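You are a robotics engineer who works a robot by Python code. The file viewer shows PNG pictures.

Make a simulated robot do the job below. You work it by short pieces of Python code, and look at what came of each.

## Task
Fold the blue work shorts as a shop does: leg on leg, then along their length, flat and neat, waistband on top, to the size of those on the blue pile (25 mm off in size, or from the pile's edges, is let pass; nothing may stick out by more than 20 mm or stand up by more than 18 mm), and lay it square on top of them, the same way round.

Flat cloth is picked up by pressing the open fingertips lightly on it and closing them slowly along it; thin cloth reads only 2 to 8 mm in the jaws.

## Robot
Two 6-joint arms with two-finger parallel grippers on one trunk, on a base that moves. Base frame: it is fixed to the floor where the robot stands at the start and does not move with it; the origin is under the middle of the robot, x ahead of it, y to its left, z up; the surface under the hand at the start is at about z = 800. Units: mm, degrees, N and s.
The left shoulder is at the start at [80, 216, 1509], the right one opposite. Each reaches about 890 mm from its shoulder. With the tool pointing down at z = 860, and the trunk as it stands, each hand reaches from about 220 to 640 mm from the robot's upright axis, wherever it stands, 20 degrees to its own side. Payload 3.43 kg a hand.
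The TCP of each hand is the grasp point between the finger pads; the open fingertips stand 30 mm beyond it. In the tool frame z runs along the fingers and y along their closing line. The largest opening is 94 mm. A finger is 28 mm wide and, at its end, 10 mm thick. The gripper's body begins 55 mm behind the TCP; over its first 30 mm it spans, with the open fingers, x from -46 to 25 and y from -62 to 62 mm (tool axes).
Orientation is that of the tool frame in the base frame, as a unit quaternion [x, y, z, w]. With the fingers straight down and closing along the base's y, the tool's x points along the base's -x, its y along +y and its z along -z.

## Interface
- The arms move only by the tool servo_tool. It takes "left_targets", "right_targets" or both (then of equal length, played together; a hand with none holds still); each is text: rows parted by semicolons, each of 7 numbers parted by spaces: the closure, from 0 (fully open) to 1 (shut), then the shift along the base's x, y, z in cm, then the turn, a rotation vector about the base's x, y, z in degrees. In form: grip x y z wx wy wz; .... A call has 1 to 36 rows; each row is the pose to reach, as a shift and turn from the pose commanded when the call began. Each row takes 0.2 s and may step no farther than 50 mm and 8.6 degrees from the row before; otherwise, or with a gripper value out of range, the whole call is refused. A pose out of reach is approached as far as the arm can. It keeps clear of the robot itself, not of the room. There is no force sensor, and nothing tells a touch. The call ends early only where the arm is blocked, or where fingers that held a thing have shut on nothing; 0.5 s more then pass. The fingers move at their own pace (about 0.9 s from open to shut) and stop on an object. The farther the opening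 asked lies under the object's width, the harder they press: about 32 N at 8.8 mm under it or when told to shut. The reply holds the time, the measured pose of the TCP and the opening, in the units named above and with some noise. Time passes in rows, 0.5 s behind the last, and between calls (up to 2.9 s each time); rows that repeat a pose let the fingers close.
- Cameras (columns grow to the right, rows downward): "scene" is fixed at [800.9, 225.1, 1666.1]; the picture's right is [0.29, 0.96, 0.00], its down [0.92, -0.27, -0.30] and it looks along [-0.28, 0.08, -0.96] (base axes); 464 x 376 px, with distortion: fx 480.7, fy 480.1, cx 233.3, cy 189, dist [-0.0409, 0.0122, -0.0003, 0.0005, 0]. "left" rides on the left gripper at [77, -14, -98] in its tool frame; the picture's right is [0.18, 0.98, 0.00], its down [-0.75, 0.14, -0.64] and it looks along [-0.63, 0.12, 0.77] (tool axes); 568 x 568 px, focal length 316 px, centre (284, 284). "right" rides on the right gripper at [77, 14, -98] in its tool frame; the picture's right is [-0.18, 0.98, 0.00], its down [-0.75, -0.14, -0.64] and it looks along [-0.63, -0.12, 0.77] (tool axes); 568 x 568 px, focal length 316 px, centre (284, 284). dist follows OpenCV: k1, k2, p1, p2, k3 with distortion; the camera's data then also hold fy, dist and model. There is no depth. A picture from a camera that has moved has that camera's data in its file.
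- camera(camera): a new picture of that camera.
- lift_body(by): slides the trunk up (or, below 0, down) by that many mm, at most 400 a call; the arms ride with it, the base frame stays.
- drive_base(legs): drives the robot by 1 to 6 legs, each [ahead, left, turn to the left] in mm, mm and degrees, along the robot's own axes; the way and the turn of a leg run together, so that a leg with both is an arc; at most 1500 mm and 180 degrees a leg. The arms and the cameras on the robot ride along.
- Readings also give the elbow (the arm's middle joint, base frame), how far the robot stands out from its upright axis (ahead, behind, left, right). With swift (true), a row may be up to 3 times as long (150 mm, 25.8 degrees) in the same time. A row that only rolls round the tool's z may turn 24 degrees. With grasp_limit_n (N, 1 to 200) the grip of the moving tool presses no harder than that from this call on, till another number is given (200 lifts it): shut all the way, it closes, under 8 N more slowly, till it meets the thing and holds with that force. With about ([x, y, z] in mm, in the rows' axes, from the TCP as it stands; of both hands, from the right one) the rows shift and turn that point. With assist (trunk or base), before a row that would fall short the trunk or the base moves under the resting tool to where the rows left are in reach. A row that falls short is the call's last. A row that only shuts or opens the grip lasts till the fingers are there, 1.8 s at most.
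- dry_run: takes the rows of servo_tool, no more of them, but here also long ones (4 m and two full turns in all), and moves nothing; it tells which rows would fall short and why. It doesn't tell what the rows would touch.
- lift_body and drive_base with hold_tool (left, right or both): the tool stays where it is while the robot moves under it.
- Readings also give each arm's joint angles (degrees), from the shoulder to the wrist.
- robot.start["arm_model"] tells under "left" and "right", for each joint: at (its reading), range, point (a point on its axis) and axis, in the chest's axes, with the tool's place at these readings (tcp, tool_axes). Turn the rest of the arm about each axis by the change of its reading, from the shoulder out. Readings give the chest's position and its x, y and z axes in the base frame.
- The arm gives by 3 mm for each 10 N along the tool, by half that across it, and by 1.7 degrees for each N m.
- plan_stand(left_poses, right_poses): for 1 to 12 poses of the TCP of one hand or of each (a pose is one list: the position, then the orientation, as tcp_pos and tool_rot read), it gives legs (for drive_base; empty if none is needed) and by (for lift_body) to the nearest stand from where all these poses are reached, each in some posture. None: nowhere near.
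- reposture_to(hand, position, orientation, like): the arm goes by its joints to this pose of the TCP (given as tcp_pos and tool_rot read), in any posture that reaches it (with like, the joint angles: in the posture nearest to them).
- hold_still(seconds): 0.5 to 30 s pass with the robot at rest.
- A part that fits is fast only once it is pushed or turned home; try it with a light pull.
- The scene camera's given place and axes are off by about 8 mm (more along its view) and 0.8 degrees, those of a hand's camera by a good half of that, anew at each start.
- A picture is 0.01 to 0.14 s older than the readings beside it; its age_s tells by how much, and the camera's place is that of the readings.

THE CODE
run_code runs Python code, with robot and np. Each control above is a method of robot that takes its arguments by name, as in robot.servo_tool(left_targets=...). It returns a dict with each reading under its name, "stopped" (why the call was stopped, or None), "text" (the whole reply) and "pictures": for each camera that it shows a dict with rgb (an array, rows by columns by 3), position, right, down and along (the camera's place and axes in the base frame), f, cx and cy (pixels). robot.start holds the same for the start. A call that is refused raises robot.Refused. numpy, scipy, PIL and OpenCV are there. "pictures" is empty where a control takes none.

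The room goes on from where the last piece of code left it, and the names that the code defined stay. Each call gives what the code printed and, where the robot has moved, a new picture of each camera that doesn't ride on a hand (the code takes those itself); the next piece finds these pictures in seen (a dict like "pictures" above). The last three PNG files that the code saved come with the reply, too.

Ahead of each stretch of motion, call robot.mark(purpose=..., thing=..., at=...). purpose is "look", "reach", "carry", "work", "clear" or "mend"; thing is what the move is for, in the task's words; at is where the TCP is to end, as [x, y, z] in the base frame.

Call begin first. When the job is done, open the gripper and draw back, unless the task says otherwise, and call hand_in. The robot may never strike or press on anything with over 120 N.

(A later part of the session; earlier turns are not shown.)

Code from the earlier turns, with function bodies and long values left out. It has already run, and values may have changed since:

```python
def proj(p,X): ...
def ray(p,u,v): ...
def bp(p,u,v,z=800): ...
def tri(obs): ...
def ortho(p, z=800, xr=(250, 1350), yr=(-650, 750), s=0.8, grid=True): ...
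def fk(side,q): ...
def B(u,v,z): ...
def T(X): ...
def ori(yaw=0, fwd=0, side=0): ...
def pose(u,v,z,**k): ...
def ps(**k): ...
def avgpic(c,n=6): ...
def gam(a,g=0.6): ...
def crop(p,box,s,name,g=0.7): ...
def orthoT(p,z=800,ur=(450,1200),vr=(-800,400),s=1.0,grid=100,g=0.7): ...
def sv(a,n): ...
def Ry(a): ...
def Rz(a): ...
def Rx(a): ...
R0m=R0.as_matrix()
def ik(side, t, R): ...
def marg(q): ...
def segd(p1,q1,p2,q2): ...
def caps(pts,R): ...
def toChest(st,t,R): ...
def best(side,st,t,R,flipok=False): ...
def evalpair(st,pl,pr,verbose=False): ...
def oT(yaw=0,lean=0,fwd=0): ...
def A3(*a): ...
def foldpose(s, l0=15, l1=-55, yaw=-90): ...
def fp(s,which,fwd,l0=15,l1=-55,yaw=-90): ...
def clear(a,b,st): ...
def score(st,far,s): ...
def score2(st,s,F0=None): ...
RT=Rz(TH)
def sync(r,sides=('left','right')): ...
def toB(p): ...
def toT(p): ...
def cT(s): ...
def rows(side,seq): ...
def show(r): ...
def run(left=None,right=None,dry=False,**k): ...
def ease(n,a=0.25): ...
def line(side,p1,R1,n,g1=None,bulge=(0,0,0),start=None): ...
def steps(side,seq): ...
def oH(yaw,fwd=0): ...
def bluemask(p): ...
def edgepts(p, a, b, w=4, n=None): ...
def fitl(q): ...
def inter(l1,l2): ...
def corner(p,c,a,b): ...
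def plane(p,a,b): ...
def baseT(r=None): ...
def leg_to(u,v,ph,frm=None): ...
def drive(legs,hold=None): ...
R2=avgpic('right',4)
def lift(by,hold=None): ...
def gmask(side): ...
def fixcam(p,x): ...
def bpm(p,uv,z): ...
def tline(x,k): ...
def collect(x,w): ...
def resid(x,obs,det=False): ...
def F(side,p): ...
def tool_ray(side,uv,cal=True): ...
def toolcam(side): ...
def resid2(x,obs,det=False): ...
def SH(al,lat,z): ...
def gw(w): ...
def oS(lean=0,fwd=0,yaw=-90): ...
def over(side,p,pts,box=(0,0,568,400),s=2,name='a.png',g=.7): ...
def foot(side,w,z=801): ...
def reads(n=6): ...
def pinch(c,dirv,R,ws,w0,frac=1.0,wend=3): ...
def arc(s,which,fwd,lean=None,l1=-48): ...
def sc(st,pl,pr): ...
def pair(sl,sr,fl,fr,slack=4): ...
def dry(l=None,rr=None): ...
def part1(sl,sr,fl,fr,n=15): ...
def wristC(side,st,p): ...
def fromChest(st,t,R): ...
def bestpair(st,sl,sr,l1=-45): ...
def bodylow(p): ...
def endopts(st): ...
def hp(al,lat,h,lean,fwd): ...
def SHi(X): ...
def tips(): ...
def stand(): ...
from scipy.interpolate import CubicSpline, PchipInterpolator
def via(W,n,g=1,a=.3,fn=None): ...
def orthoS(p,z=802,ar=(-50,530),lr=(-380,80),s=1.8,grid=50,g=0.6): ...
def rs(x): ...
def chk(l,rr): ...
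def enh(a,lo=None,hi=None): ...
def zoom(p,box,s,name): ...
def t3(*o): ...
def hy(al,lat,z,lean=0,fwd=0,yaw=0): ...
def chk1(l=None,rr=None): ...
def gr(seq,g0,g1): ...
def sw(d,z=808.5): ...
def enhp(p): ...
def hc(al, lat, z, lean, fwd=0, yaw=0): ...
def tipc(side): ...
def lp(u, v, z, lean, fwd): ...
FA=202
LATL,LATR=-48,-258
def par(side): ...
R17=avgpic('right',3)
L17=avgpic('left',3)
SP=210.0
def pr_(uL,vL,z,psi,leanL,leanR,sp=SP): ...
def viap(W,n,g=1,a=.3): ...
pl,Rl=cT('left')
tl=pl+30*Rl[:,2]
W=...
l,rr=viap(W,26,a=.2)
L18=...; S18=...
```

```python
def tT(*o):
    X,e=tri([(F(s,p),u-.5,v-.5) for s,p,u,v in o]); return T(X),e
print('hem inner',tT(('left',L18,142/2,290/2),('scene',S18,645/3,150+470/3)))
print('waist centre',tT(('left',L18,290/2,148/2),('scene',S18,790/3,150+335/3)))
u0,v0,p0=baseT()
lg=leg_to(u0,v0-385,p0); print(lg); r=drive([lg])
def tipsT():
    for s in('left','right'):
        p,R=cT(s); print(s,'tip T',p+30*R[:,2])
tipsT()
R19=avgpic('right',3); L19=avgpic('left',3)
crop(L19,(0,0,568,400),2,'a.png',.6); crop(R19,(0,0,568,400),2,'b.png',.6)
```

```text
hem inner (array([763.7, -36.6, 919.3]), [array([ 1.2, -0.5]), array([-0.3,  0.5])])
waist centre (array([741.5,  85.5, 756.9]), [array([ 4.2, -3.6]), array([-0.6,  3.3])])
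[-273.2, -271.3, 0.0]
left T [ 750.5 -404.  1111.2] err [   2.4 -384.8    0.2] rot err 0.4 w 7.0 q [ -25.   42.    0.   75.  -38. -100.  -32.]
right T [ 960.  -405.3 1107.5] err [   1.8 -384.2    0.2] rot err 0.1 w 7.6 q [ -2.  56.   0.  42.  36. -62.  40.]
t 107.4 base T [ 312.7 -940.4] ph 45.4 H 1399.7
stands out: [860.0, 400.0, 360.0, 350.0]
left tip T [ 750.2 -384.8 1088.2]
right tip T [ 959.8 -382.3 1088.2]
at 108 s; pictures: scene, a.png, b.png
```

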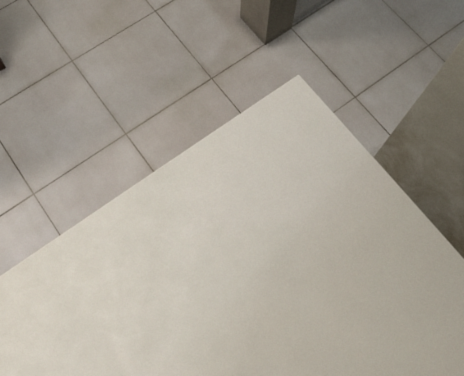

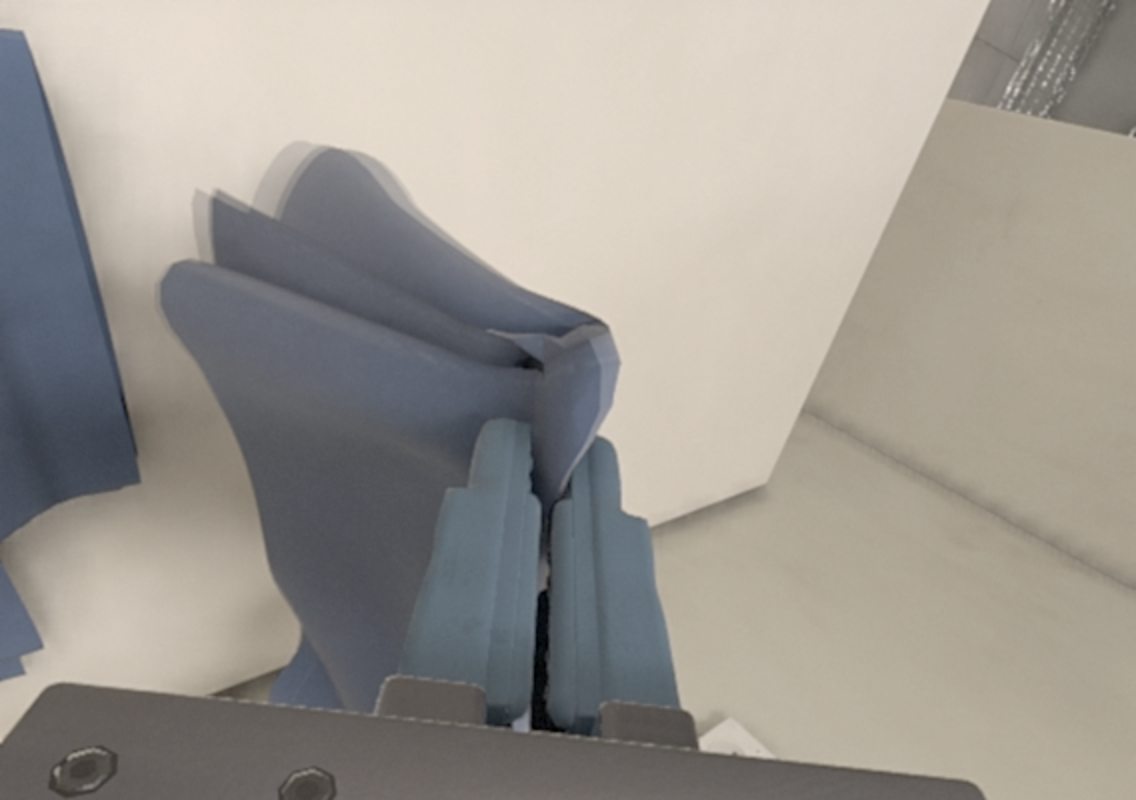

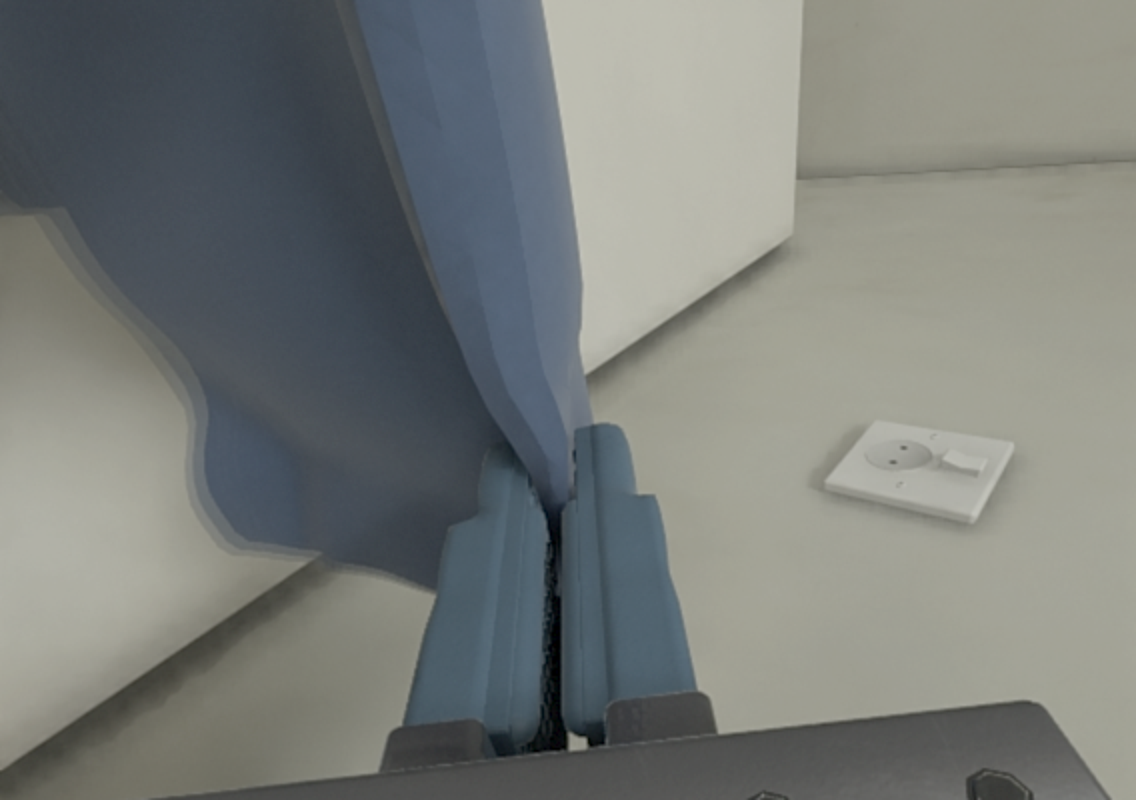

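```python
pl,Rl=cT('left'); tl=pl+30*Rl[:,2]; pr2,Rr2=cT('right'); tr=pr2+30*Rr2[:,2]; psi=np.degrees(np.arctan2(*(tr-tl)[[1,0]])); print(psi,np.linalg.norm(tr-tl))
l,rr=viap([(tl[0],tl[1],tl[2],psi,-40,-50),(750,-369,1082,.6,-43,-56)],3)
stL=stand()[:3]+(1292,)
W2=[(750,-369,974,.6,-43,-56),(750,-430,973,.6,-43,-56),(750,-495,970,.6,-43,-56),(750,-545,945,.6,-42,-56)]
print([sc(stL,*pr_(*w)) for w in W2+[(750,-620,880,.6,-38,-56),(750,-668,838,.6,-34,-56)]])
if chk1(l,rr):
    r=run(l,rr)
    r=lift(-108); tipsT()
    R20=robot.camera(camera='right')['pictures']['right']; L20=robot.camera(camera='left')['pictures']['left']
    crop(L20,(0,0,568,400),2,'a.png',.6); crop(R20,(0,0,568,400),2,'b.png',.6)
```

```text
0.6646452936267526 209.66668278861607
[(19, 7, 50), (14, 34, 50), (9, 41, 50), (7, 38, 50), (7, 38, 50), (3, 37, 44)]
L [7.8 1.4] low 1102
R [7.7 2.9] low 1078
min margins [16  7 49] [0 2 0]
every row is in reach
left T [ 750.2 -389.4 1103.6] err [-0.1  0.1 -0.3] rot err 0.2 w 7.0 q [-25.  42.   0.  74. -40. -96. -32.]
right T [ 960.2 -391.  1098.3] err [-0.   0.7 -0.5] rot err 0.2 w 7.6 q [ -2.  57.   0.  36.  44. -55.  34.]
t 111.7 base T [ 312.7 -940.3] ph 45.4 H 1399.7
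left joints allow a turn about the tool's z of: [140.0, -200.0]
right joints allow a turn about the tool's z of: [140.0, -200.0]
left T [ 749.7 -389.   996.3] err [  -0.6    0.5 -107.6] rot err 0.1 w 7.0 q [-25.  41.   0.  74. -40. -96. -31.]
right T [ 959.6 -391.4  991.2] err [  -0.6    0.3 -107.6] rot err 0.2 w 7.6 q [ -2.  57.   0.  36.  44. -55.  34.]
t 113.6 base T [ 312.7 -940.3] ph 45.4 H 1292.5
left tip T [ 749.4 -368.5  974.3]
right tip T [ 959.4 -366.5  974.4]
at 114 s; pictures: scene, a.png, b.png
```

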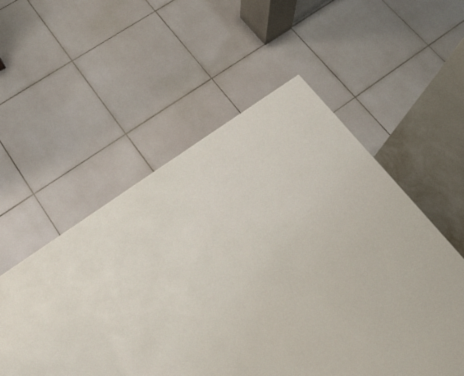

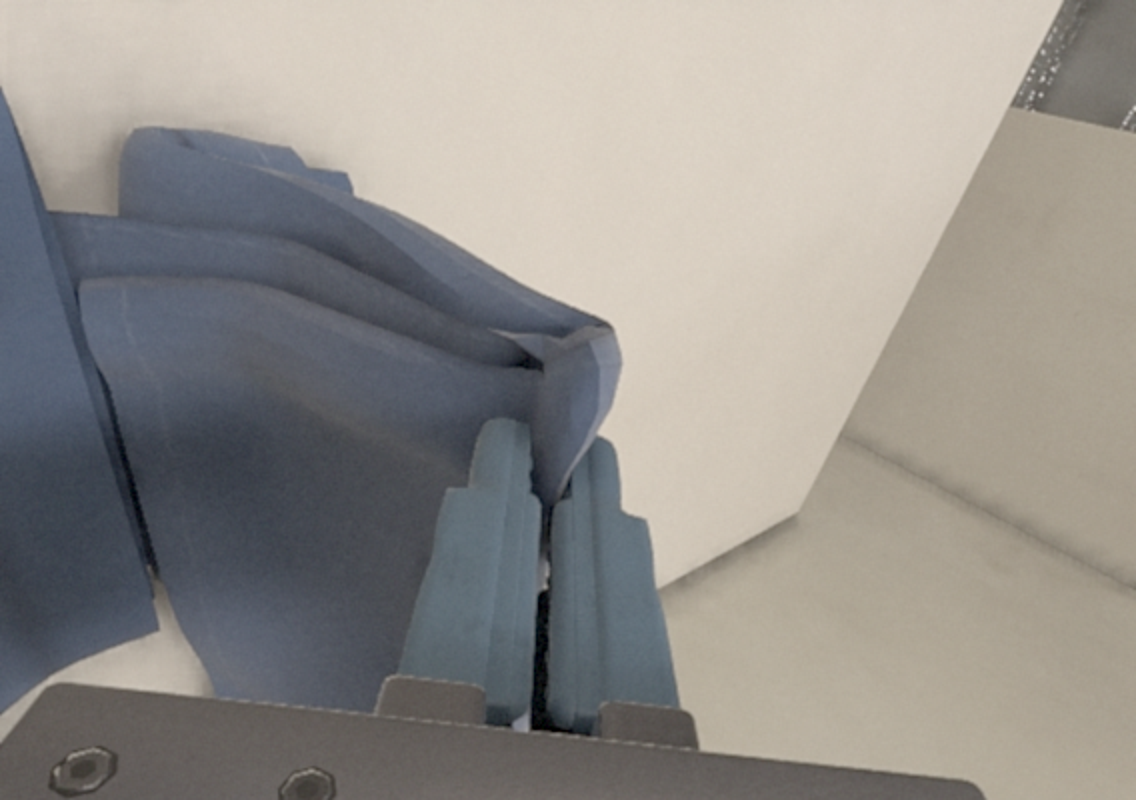

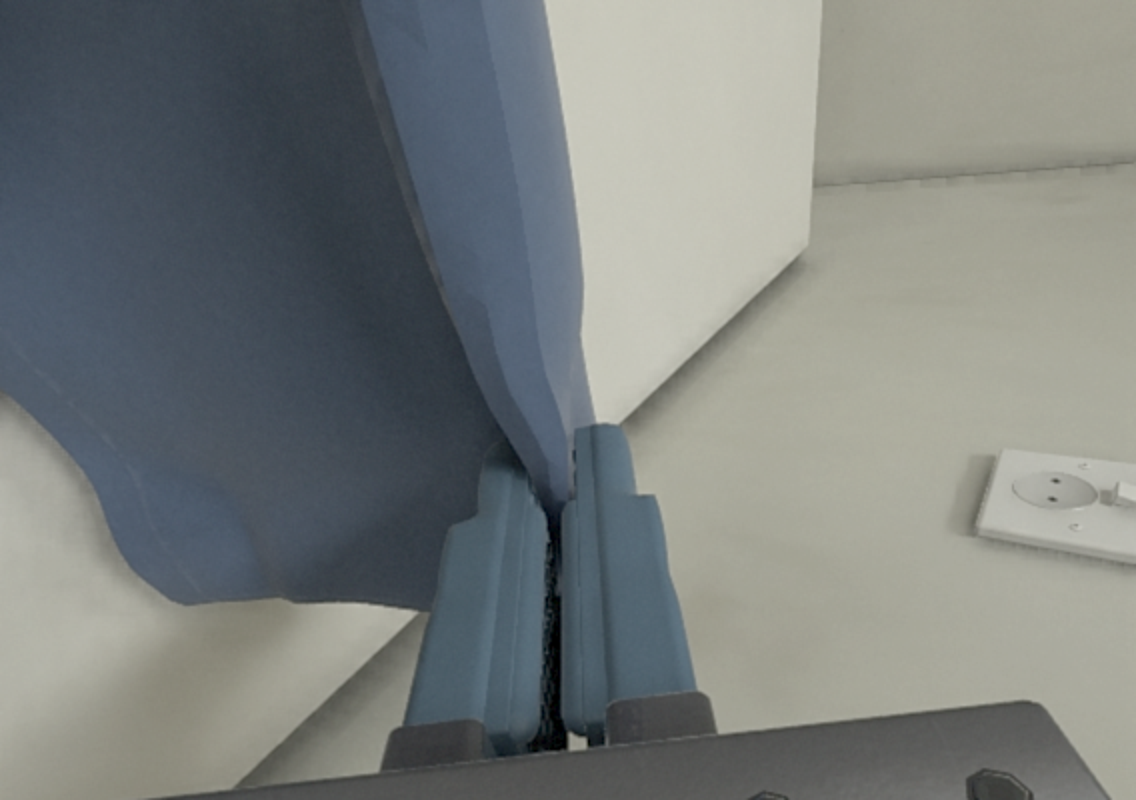

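```python
l,rr=viap([(749.4,-368.5,974.3,.6,-43,-56),(750,-420,977,.6,-43,-56),(750,-470,975,.6,-43,-56),(750,-518,966,.6,-43,-56)],10)
if chk1(l,rr):
    r=run(l,rr); tipsT()
    R21=avgpic('right',2); L21=avgpic('left',2)
    crop(L21,(0,0,568,400),2,'a.png',.6); crop(R21,(0,0,568,400),2,'b.png',.6)
    sv(orthoT(F('left',L21),z=824,ur=(620,1100),vr=(-760,-280),s=2,grid=25,g=.6),'c.png')
```

```text
L [21.8  0.1] low 986
R [21.8  0.2] low 962
min margins [ 8  9 50] [7 0 0]
every row is in reach
left T [ 750.7 -538.7  987.6] err [ 0.5 -0.2 -0.3] rot err 0.1 w 7.0 q [ -40.   36.    0.   83.  -45. -107.  -24.]
right T [ 960.7 -540.7  982.4] err [ 0.4 -0.  -0.4] rot err 0.1 w 7.6 q [  9.  34.   0.  78.  44. -76.  39.]
t 116.2 base T [ 312.7 -940.2] ph 45.4 H 1292.5
left joints allow a turn about the tool's z of: [140.0, -190.0]
right joints allow a turn about the tool's z of: [130.0, -210.0]
left tip T [ 750. -518.  966.]
right tip T [ 960.  -515.8  966. ]
at 117 s; pictures: scene, a.png, b.png, c.png
```

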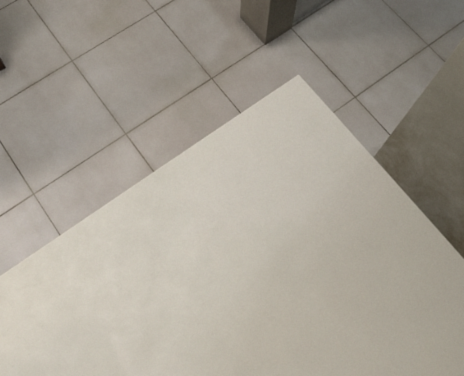

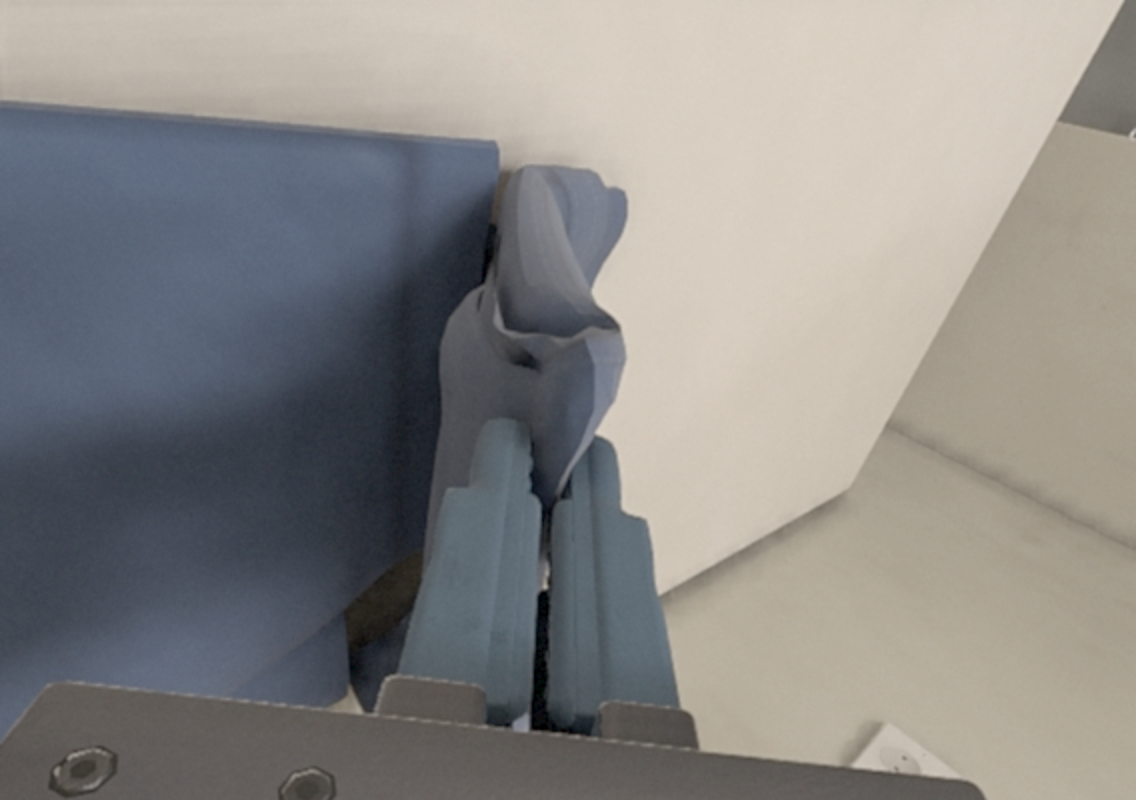

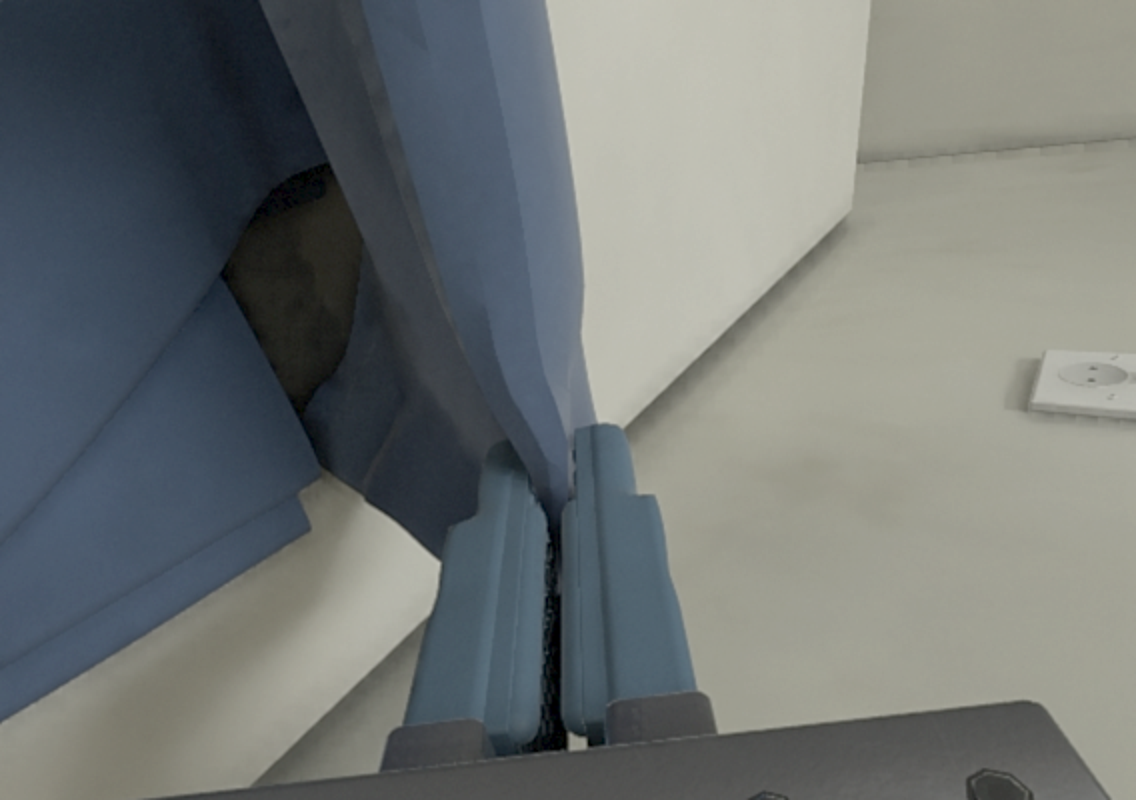

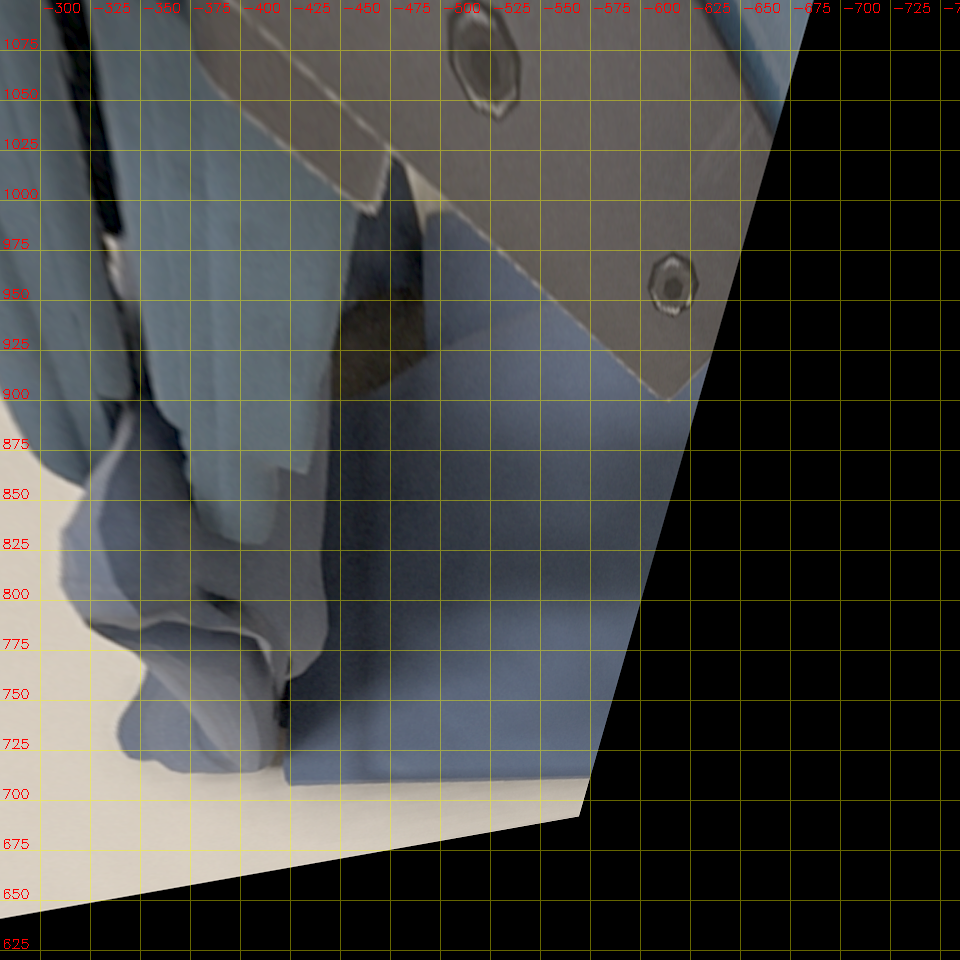

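```python
l,rr=viap([(750,-518,966,.6,-43,-56),(750,-550,968,.6,-43,-56),(750,-580,960,.6,-42,-56)],6)
if chk1(l,rr):
    r=run(l,rr); tipsT()
    R21=avgpic('right',2); L21=avgpic('left',2)
    crop(L21,(0,0,568,400),2,'a.png',.6); crop(R21,(0,0,568,400),2,'b.png',.5)
    sv(orthoT(F('left',L21),z=826,ur=(620,1100),vr=(-760,-280),s=2,grid=25,g=.6),'c.png')
```

```text
L [15.   0.5] low 982
R [15.  0.] low 956
min margins [ 3 33 50] [4 4 0]
every row is in reach
left T [ 750.8 -599.7  981.2] err [ 0.6  0.4 -1.1] rot err 0.2 w 7.0 q [ -46.   35.    0.   84.  -46. -111.  -19.]
right T [ 960.7 -602.4  975.8] err [ 0.4  0.3 -1. ] rot err 0.2 w 7.6 q [ 15.  28.   0.  86.  46. -82.  38.]
t 118.3 base T [ 312.7 -940.3] ph 45.4 H 1292.5
left joints allow a turn about the tool's z of: [150.0, -190.0]
right joints allow a turn about the tool's z of: [130.0, -210.0]
left tip T [ 750. -580.  960.]
right tip T [ 960.  -577.8  960. ]
at 119 s; pictures: scene, a.png, b.png, c.png
```

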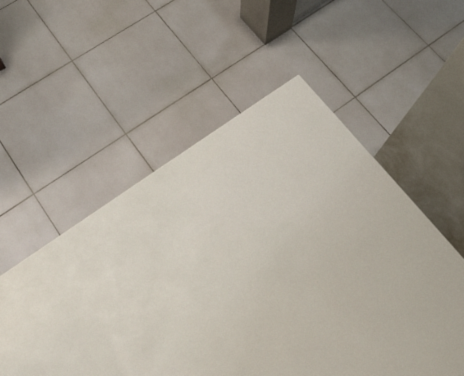

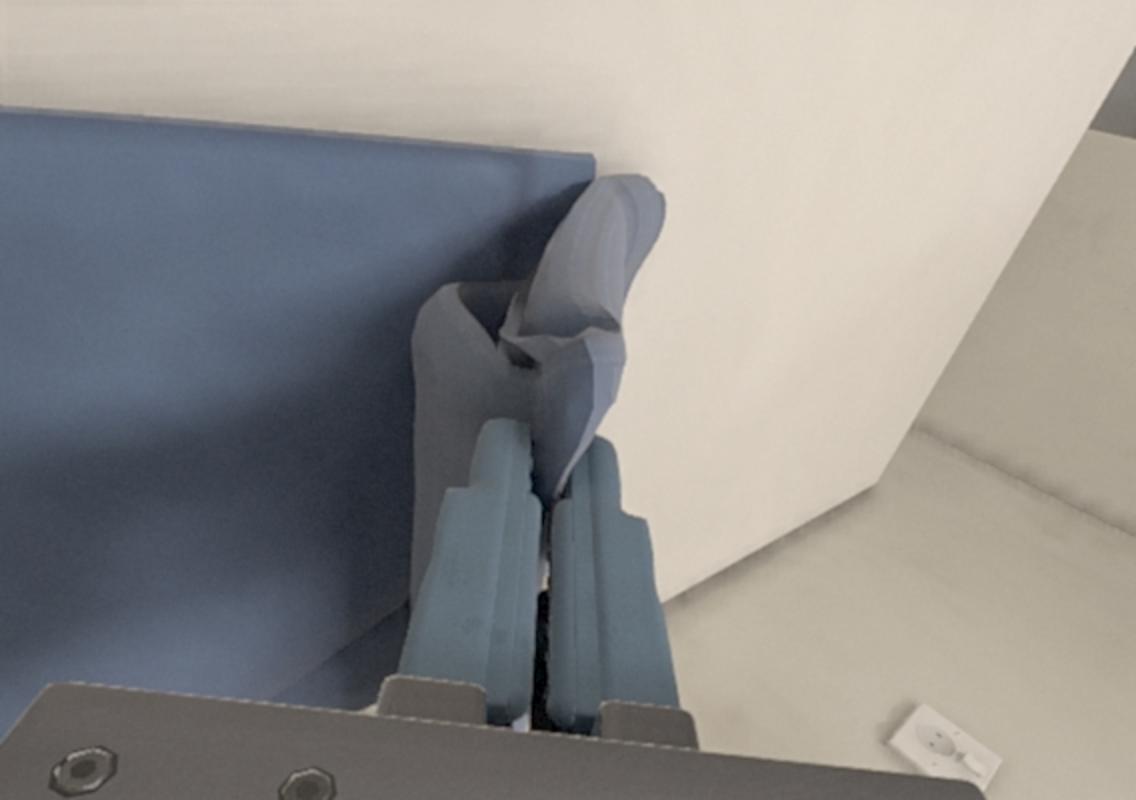

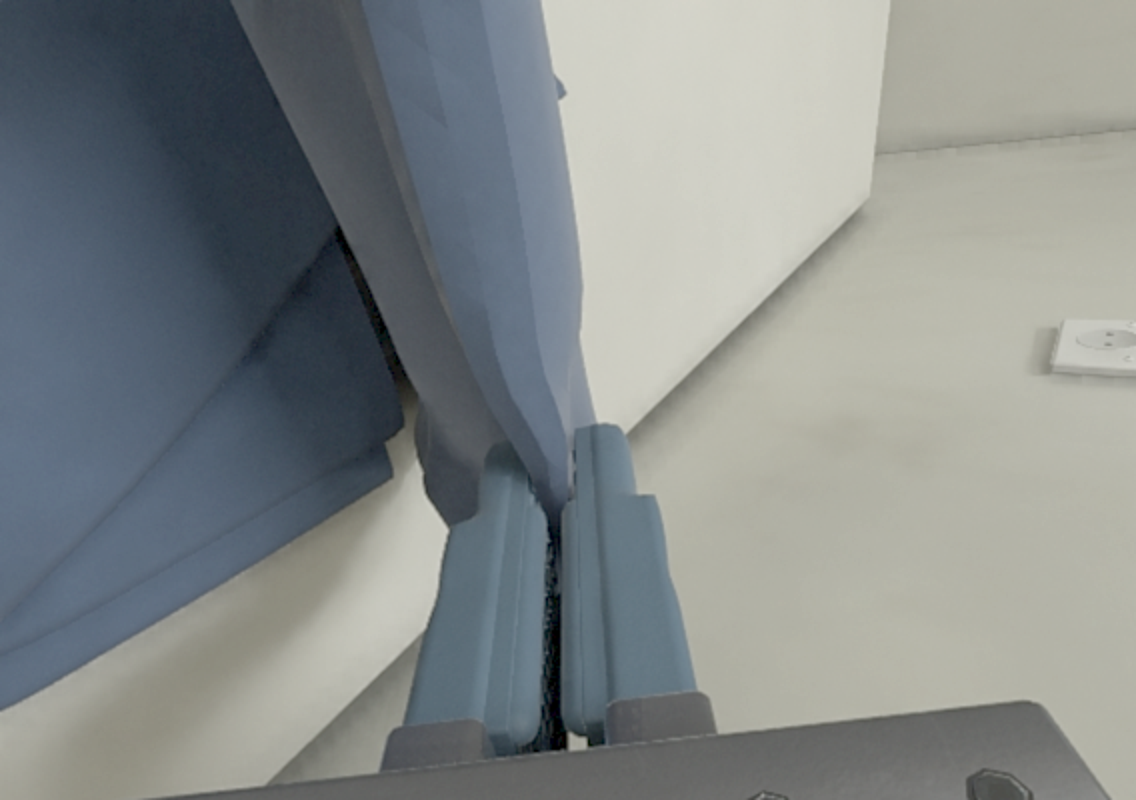

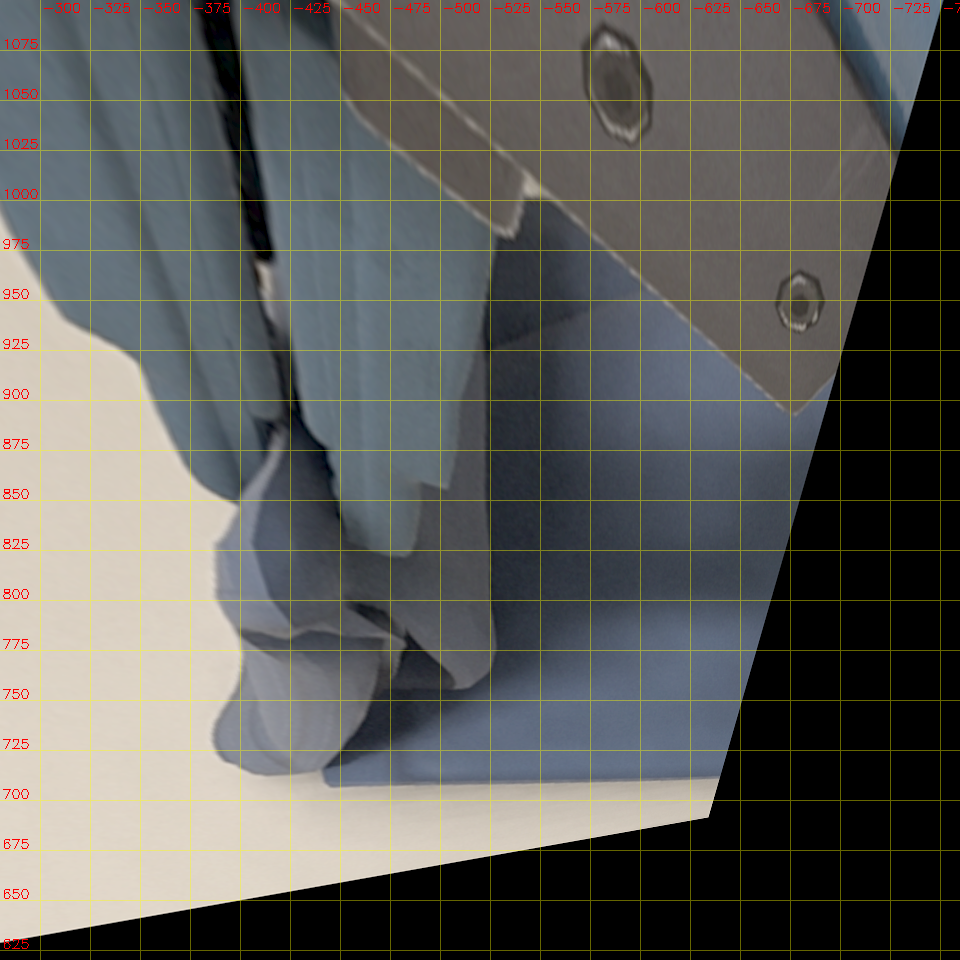

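```python
qL=F('left',L21); qR=F('right',R21)
print('near waist corner',bpm(qL,(595/2-.5,155/2-.5),822),'near edge',bpm(qL,(0,107/2-.5),820))
print('hem a',bpm(qR,(404/2-.5,428/2-.5),816),'hem b',bpm(qR,(392/2-.5,478/2-.5),813),'hem in',bpm(qR,(340/2-.5,227/2-.5),818))
print('before: hem a',bpm(F('right',R2),(297.5,241.5),816),'hem b',bpm(F('right',R2),(295.5,247.5),813),'hem in',bpm(F('right',R2),(277,214),818))
print('L19 corners',bpm(F('left',L19),(24/2,31/2),822),bpm(F('left',L19),(139/2,483/2),822))
print('L20 corners',bpm(F('left',L20),(158/2,630/2),822))
print('my waistband near corner',bpm(qL,(655/2,190/2),815),bpm(qL,(655/2,190/2),830))
sv(orthoT(qR,z=818,ur=(800,1130),vr=(-760,-380),s=2.5,grid=25,g=.5),'a.png'); zoom(L21,(180,50,380,250),5,'b.png')
```

```text
near waist corner [[ 707.5 -439.2  822. ]] near edge [[ 712.2 -638.6  820. ]]
hem a [[1002.9 -510.2  816. ]] hem b [[1021.3 -524.1  813. ]] hem in [[ 922.1 -506.5  818. ]]
before: hem a [[1004.4 -496.5  816. ]] hem b [[1021.2 -507.7  813. ]] hem in [[ 925.8 -496.4  818. ]]
L19 corners [[ 707.8 -422.6  822. ]] [[ 901.8 -424.1  822. ]]
L20 corners [[ 901.3 -423.8  822. ]]
my waistband near corner [[ 720.5 -384.5  815. ]] [[ 717.6 -403.2  830. ]]
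at 119 s; pictures: a.png, b.png
```

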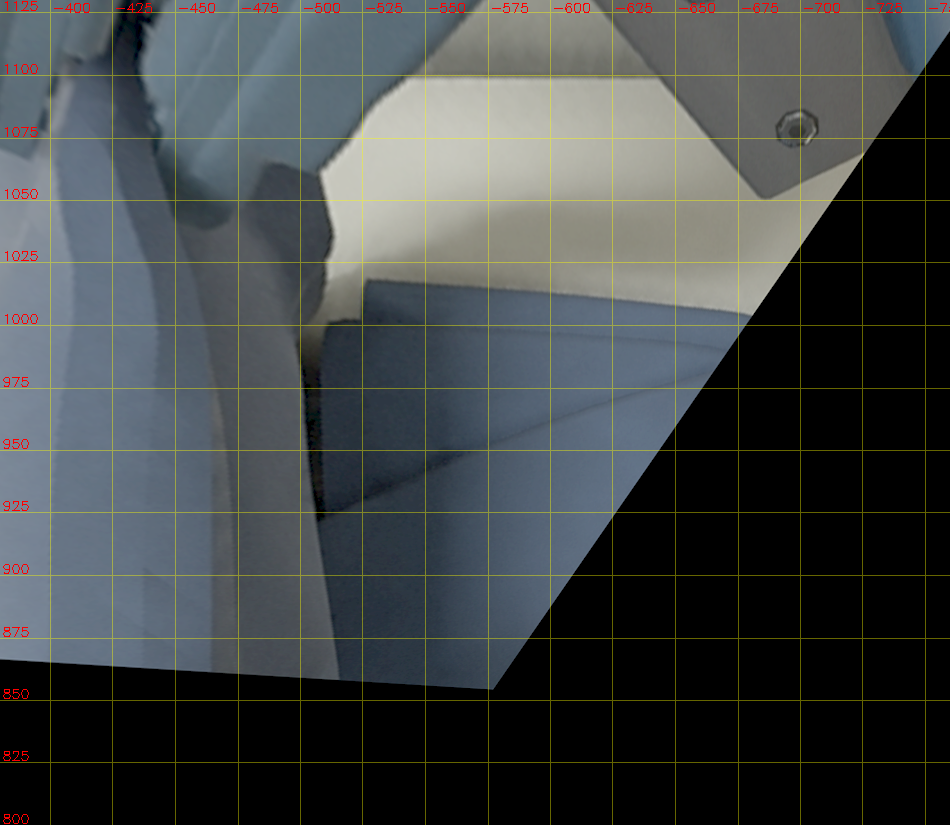

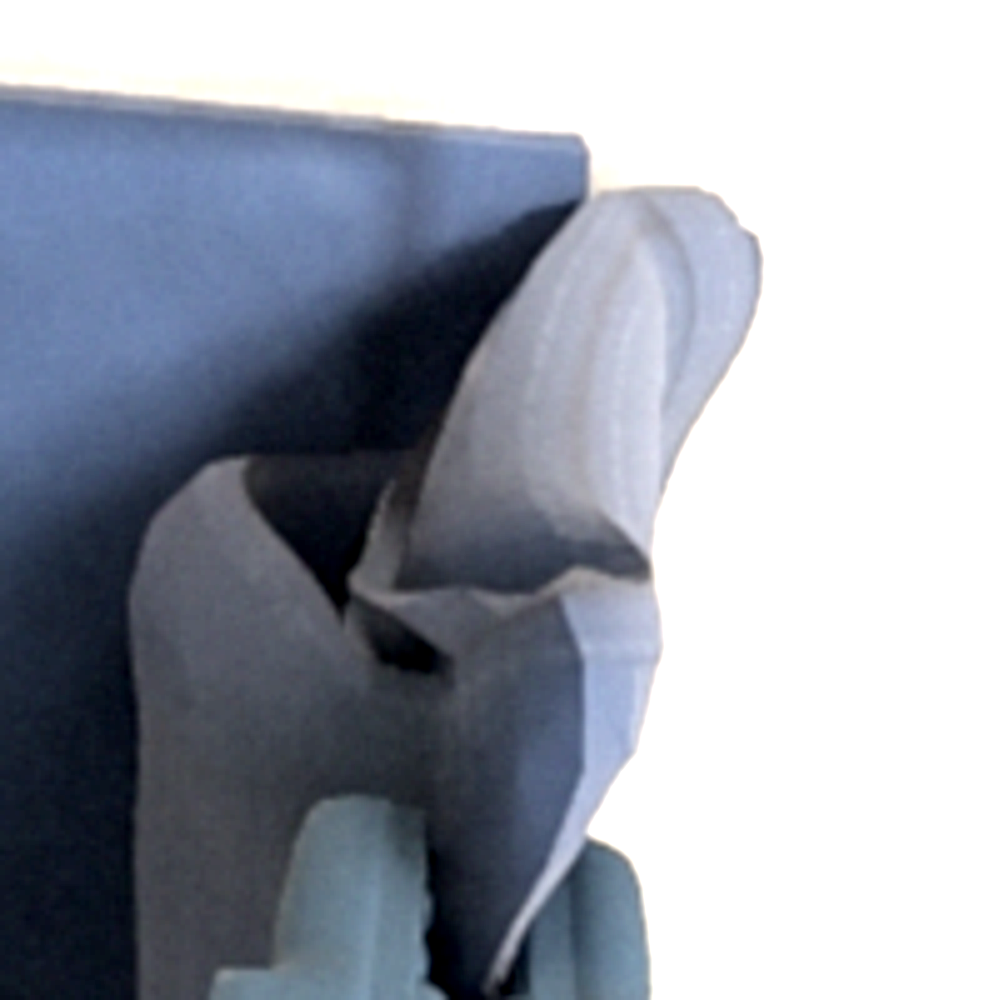

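```python
l,rr=viap([(750,-580,960,.6,-42,-56),(749,-616,916,.6,-41,-56),(748,-650,870,.6,-39,-56)],8)
if chk1(l,rr):
    r=run(l,rr); tipsT()
    R22=avgpic('right',3); L22=avgpic('left',3)
    crop(L22,(0,0,568,400),2,'a.png',.6); crop(R22,(0,0,568,400),2,'b.png',.5)
    sv(orthoT(F('left',L22),z=826,ur=(620,1100),vr=(-760,-280),s=2,grid=25,g=.6),'c.png')
```

```text
L [20.1  0.7] low 897
R [20.4  0. ] low 866
min margins [ 3 33 38] [0 0 6]
every row is in reach
left T [ 748.7 -668.8  892.6] err [ 0.5  0.1 -0.7] rot err 0.1 w 6.9 q [ -53.   31.    0.   74.  -41. -107.   -4.]
right T [ 958.2 -672.5  886.1] err [-0.1  0.2 -0.7] rot err 0.2 w 7.6 q [ 22.  20.   0.  84.  51. -79.  24.]
t 120.5 base T [ 312.7 -940.3] ph 45.4 H 1292.5
left joints allow a turn about the tool's z of: [160.0, -170.0]
right joints allow a turn about the tool's z of: [140.0, -190.0]
left tip T [ 748. -650.  870.]
right tip T [ 958.  -647.8  870. ]
at 121 s; pictures: scene, a.png, b.png, c.png
```

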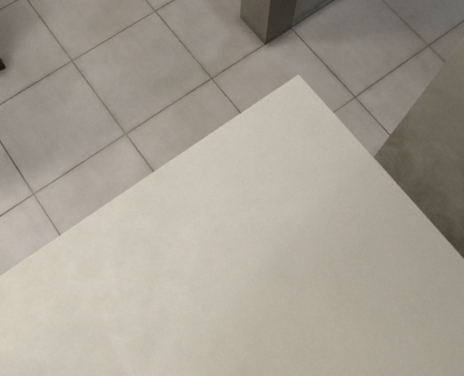

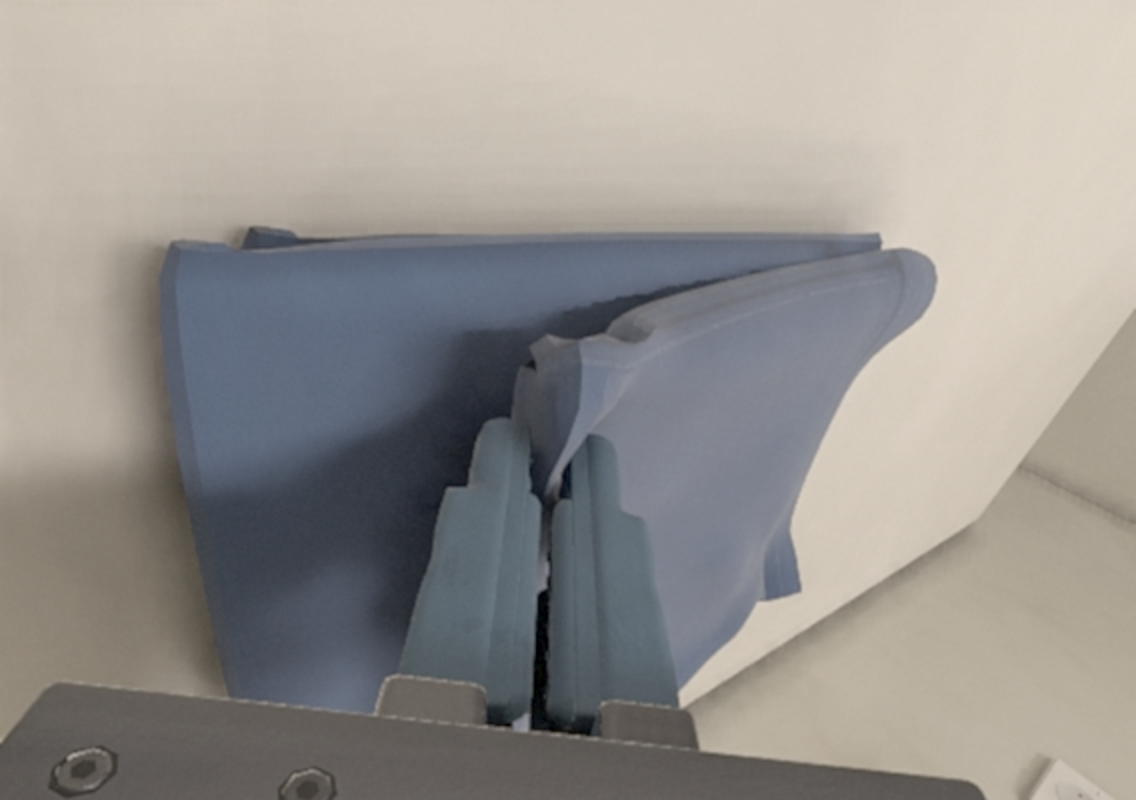

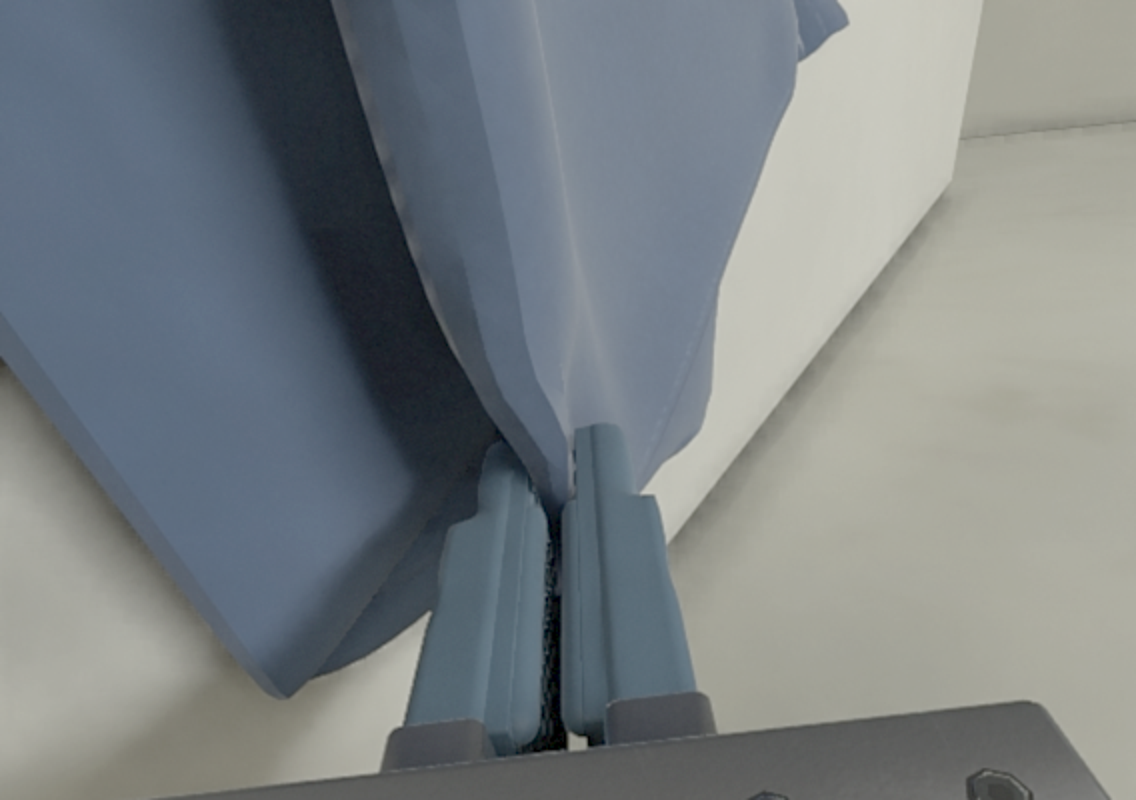

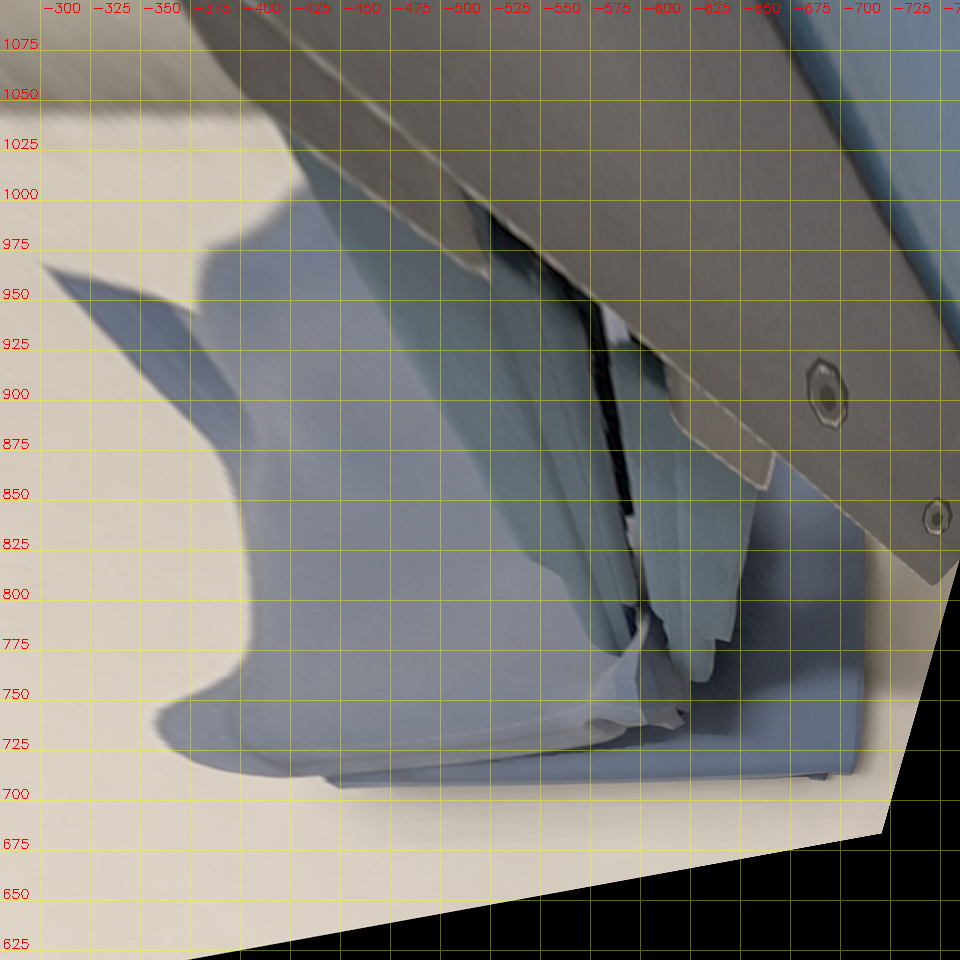

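```python
l,rr=viap([(748,-650,870,.6,-39,-56),(747,-668,852,.5,-38,-56),(746,-682,838,.4,-37,-56)],6)
if chk1(l,rr):
    r=run(l,rr); tipsT()
    R23=avgpic('right',3); L23=avgpic('left',3)
    crop(L23,(0,0,568,400),2,'a.png',.6); crop(R23,(0,0,568,400),2,'b.png',.5)
    sv(orthoT(F('left',L23),z=826,ur=(620,1100),vr=(-760,-280),s=2,grid=25,g=.6),'c.png')
```

```text
L [11.1  0.5] low 869
R [11.5  0. ] low 834
min margins [ 0 35 30] [4 0 4]
every row is in reach
left T [ 746.4 -698.4  864.7] err [0.2 1.7 2.7] rot err 0.6 w 8.5 q [ -56.   31.    0.   70.  -38. -105.    1.]
right T [ 956.  -702.5  858.2] err [-0.1  2.9  3.4] rot err 1.0 w 7.6 q [ 25.  17.   0.  82.  54. -79.  18.]
t 122.4 base T [ 312.7 -940. ] ph 45.5 H 1292.6
left joints allow a turn about the tool's z of: [170.0, -170.0]
right joints allow a turn about the tool's z of: [150.0, -190.0]
left tip T [ 746. -682.  838.]
right tip T [ 956.  -680.5  838. ]
at 122 s; pictures: scene, a.png, b.png, c.png
```

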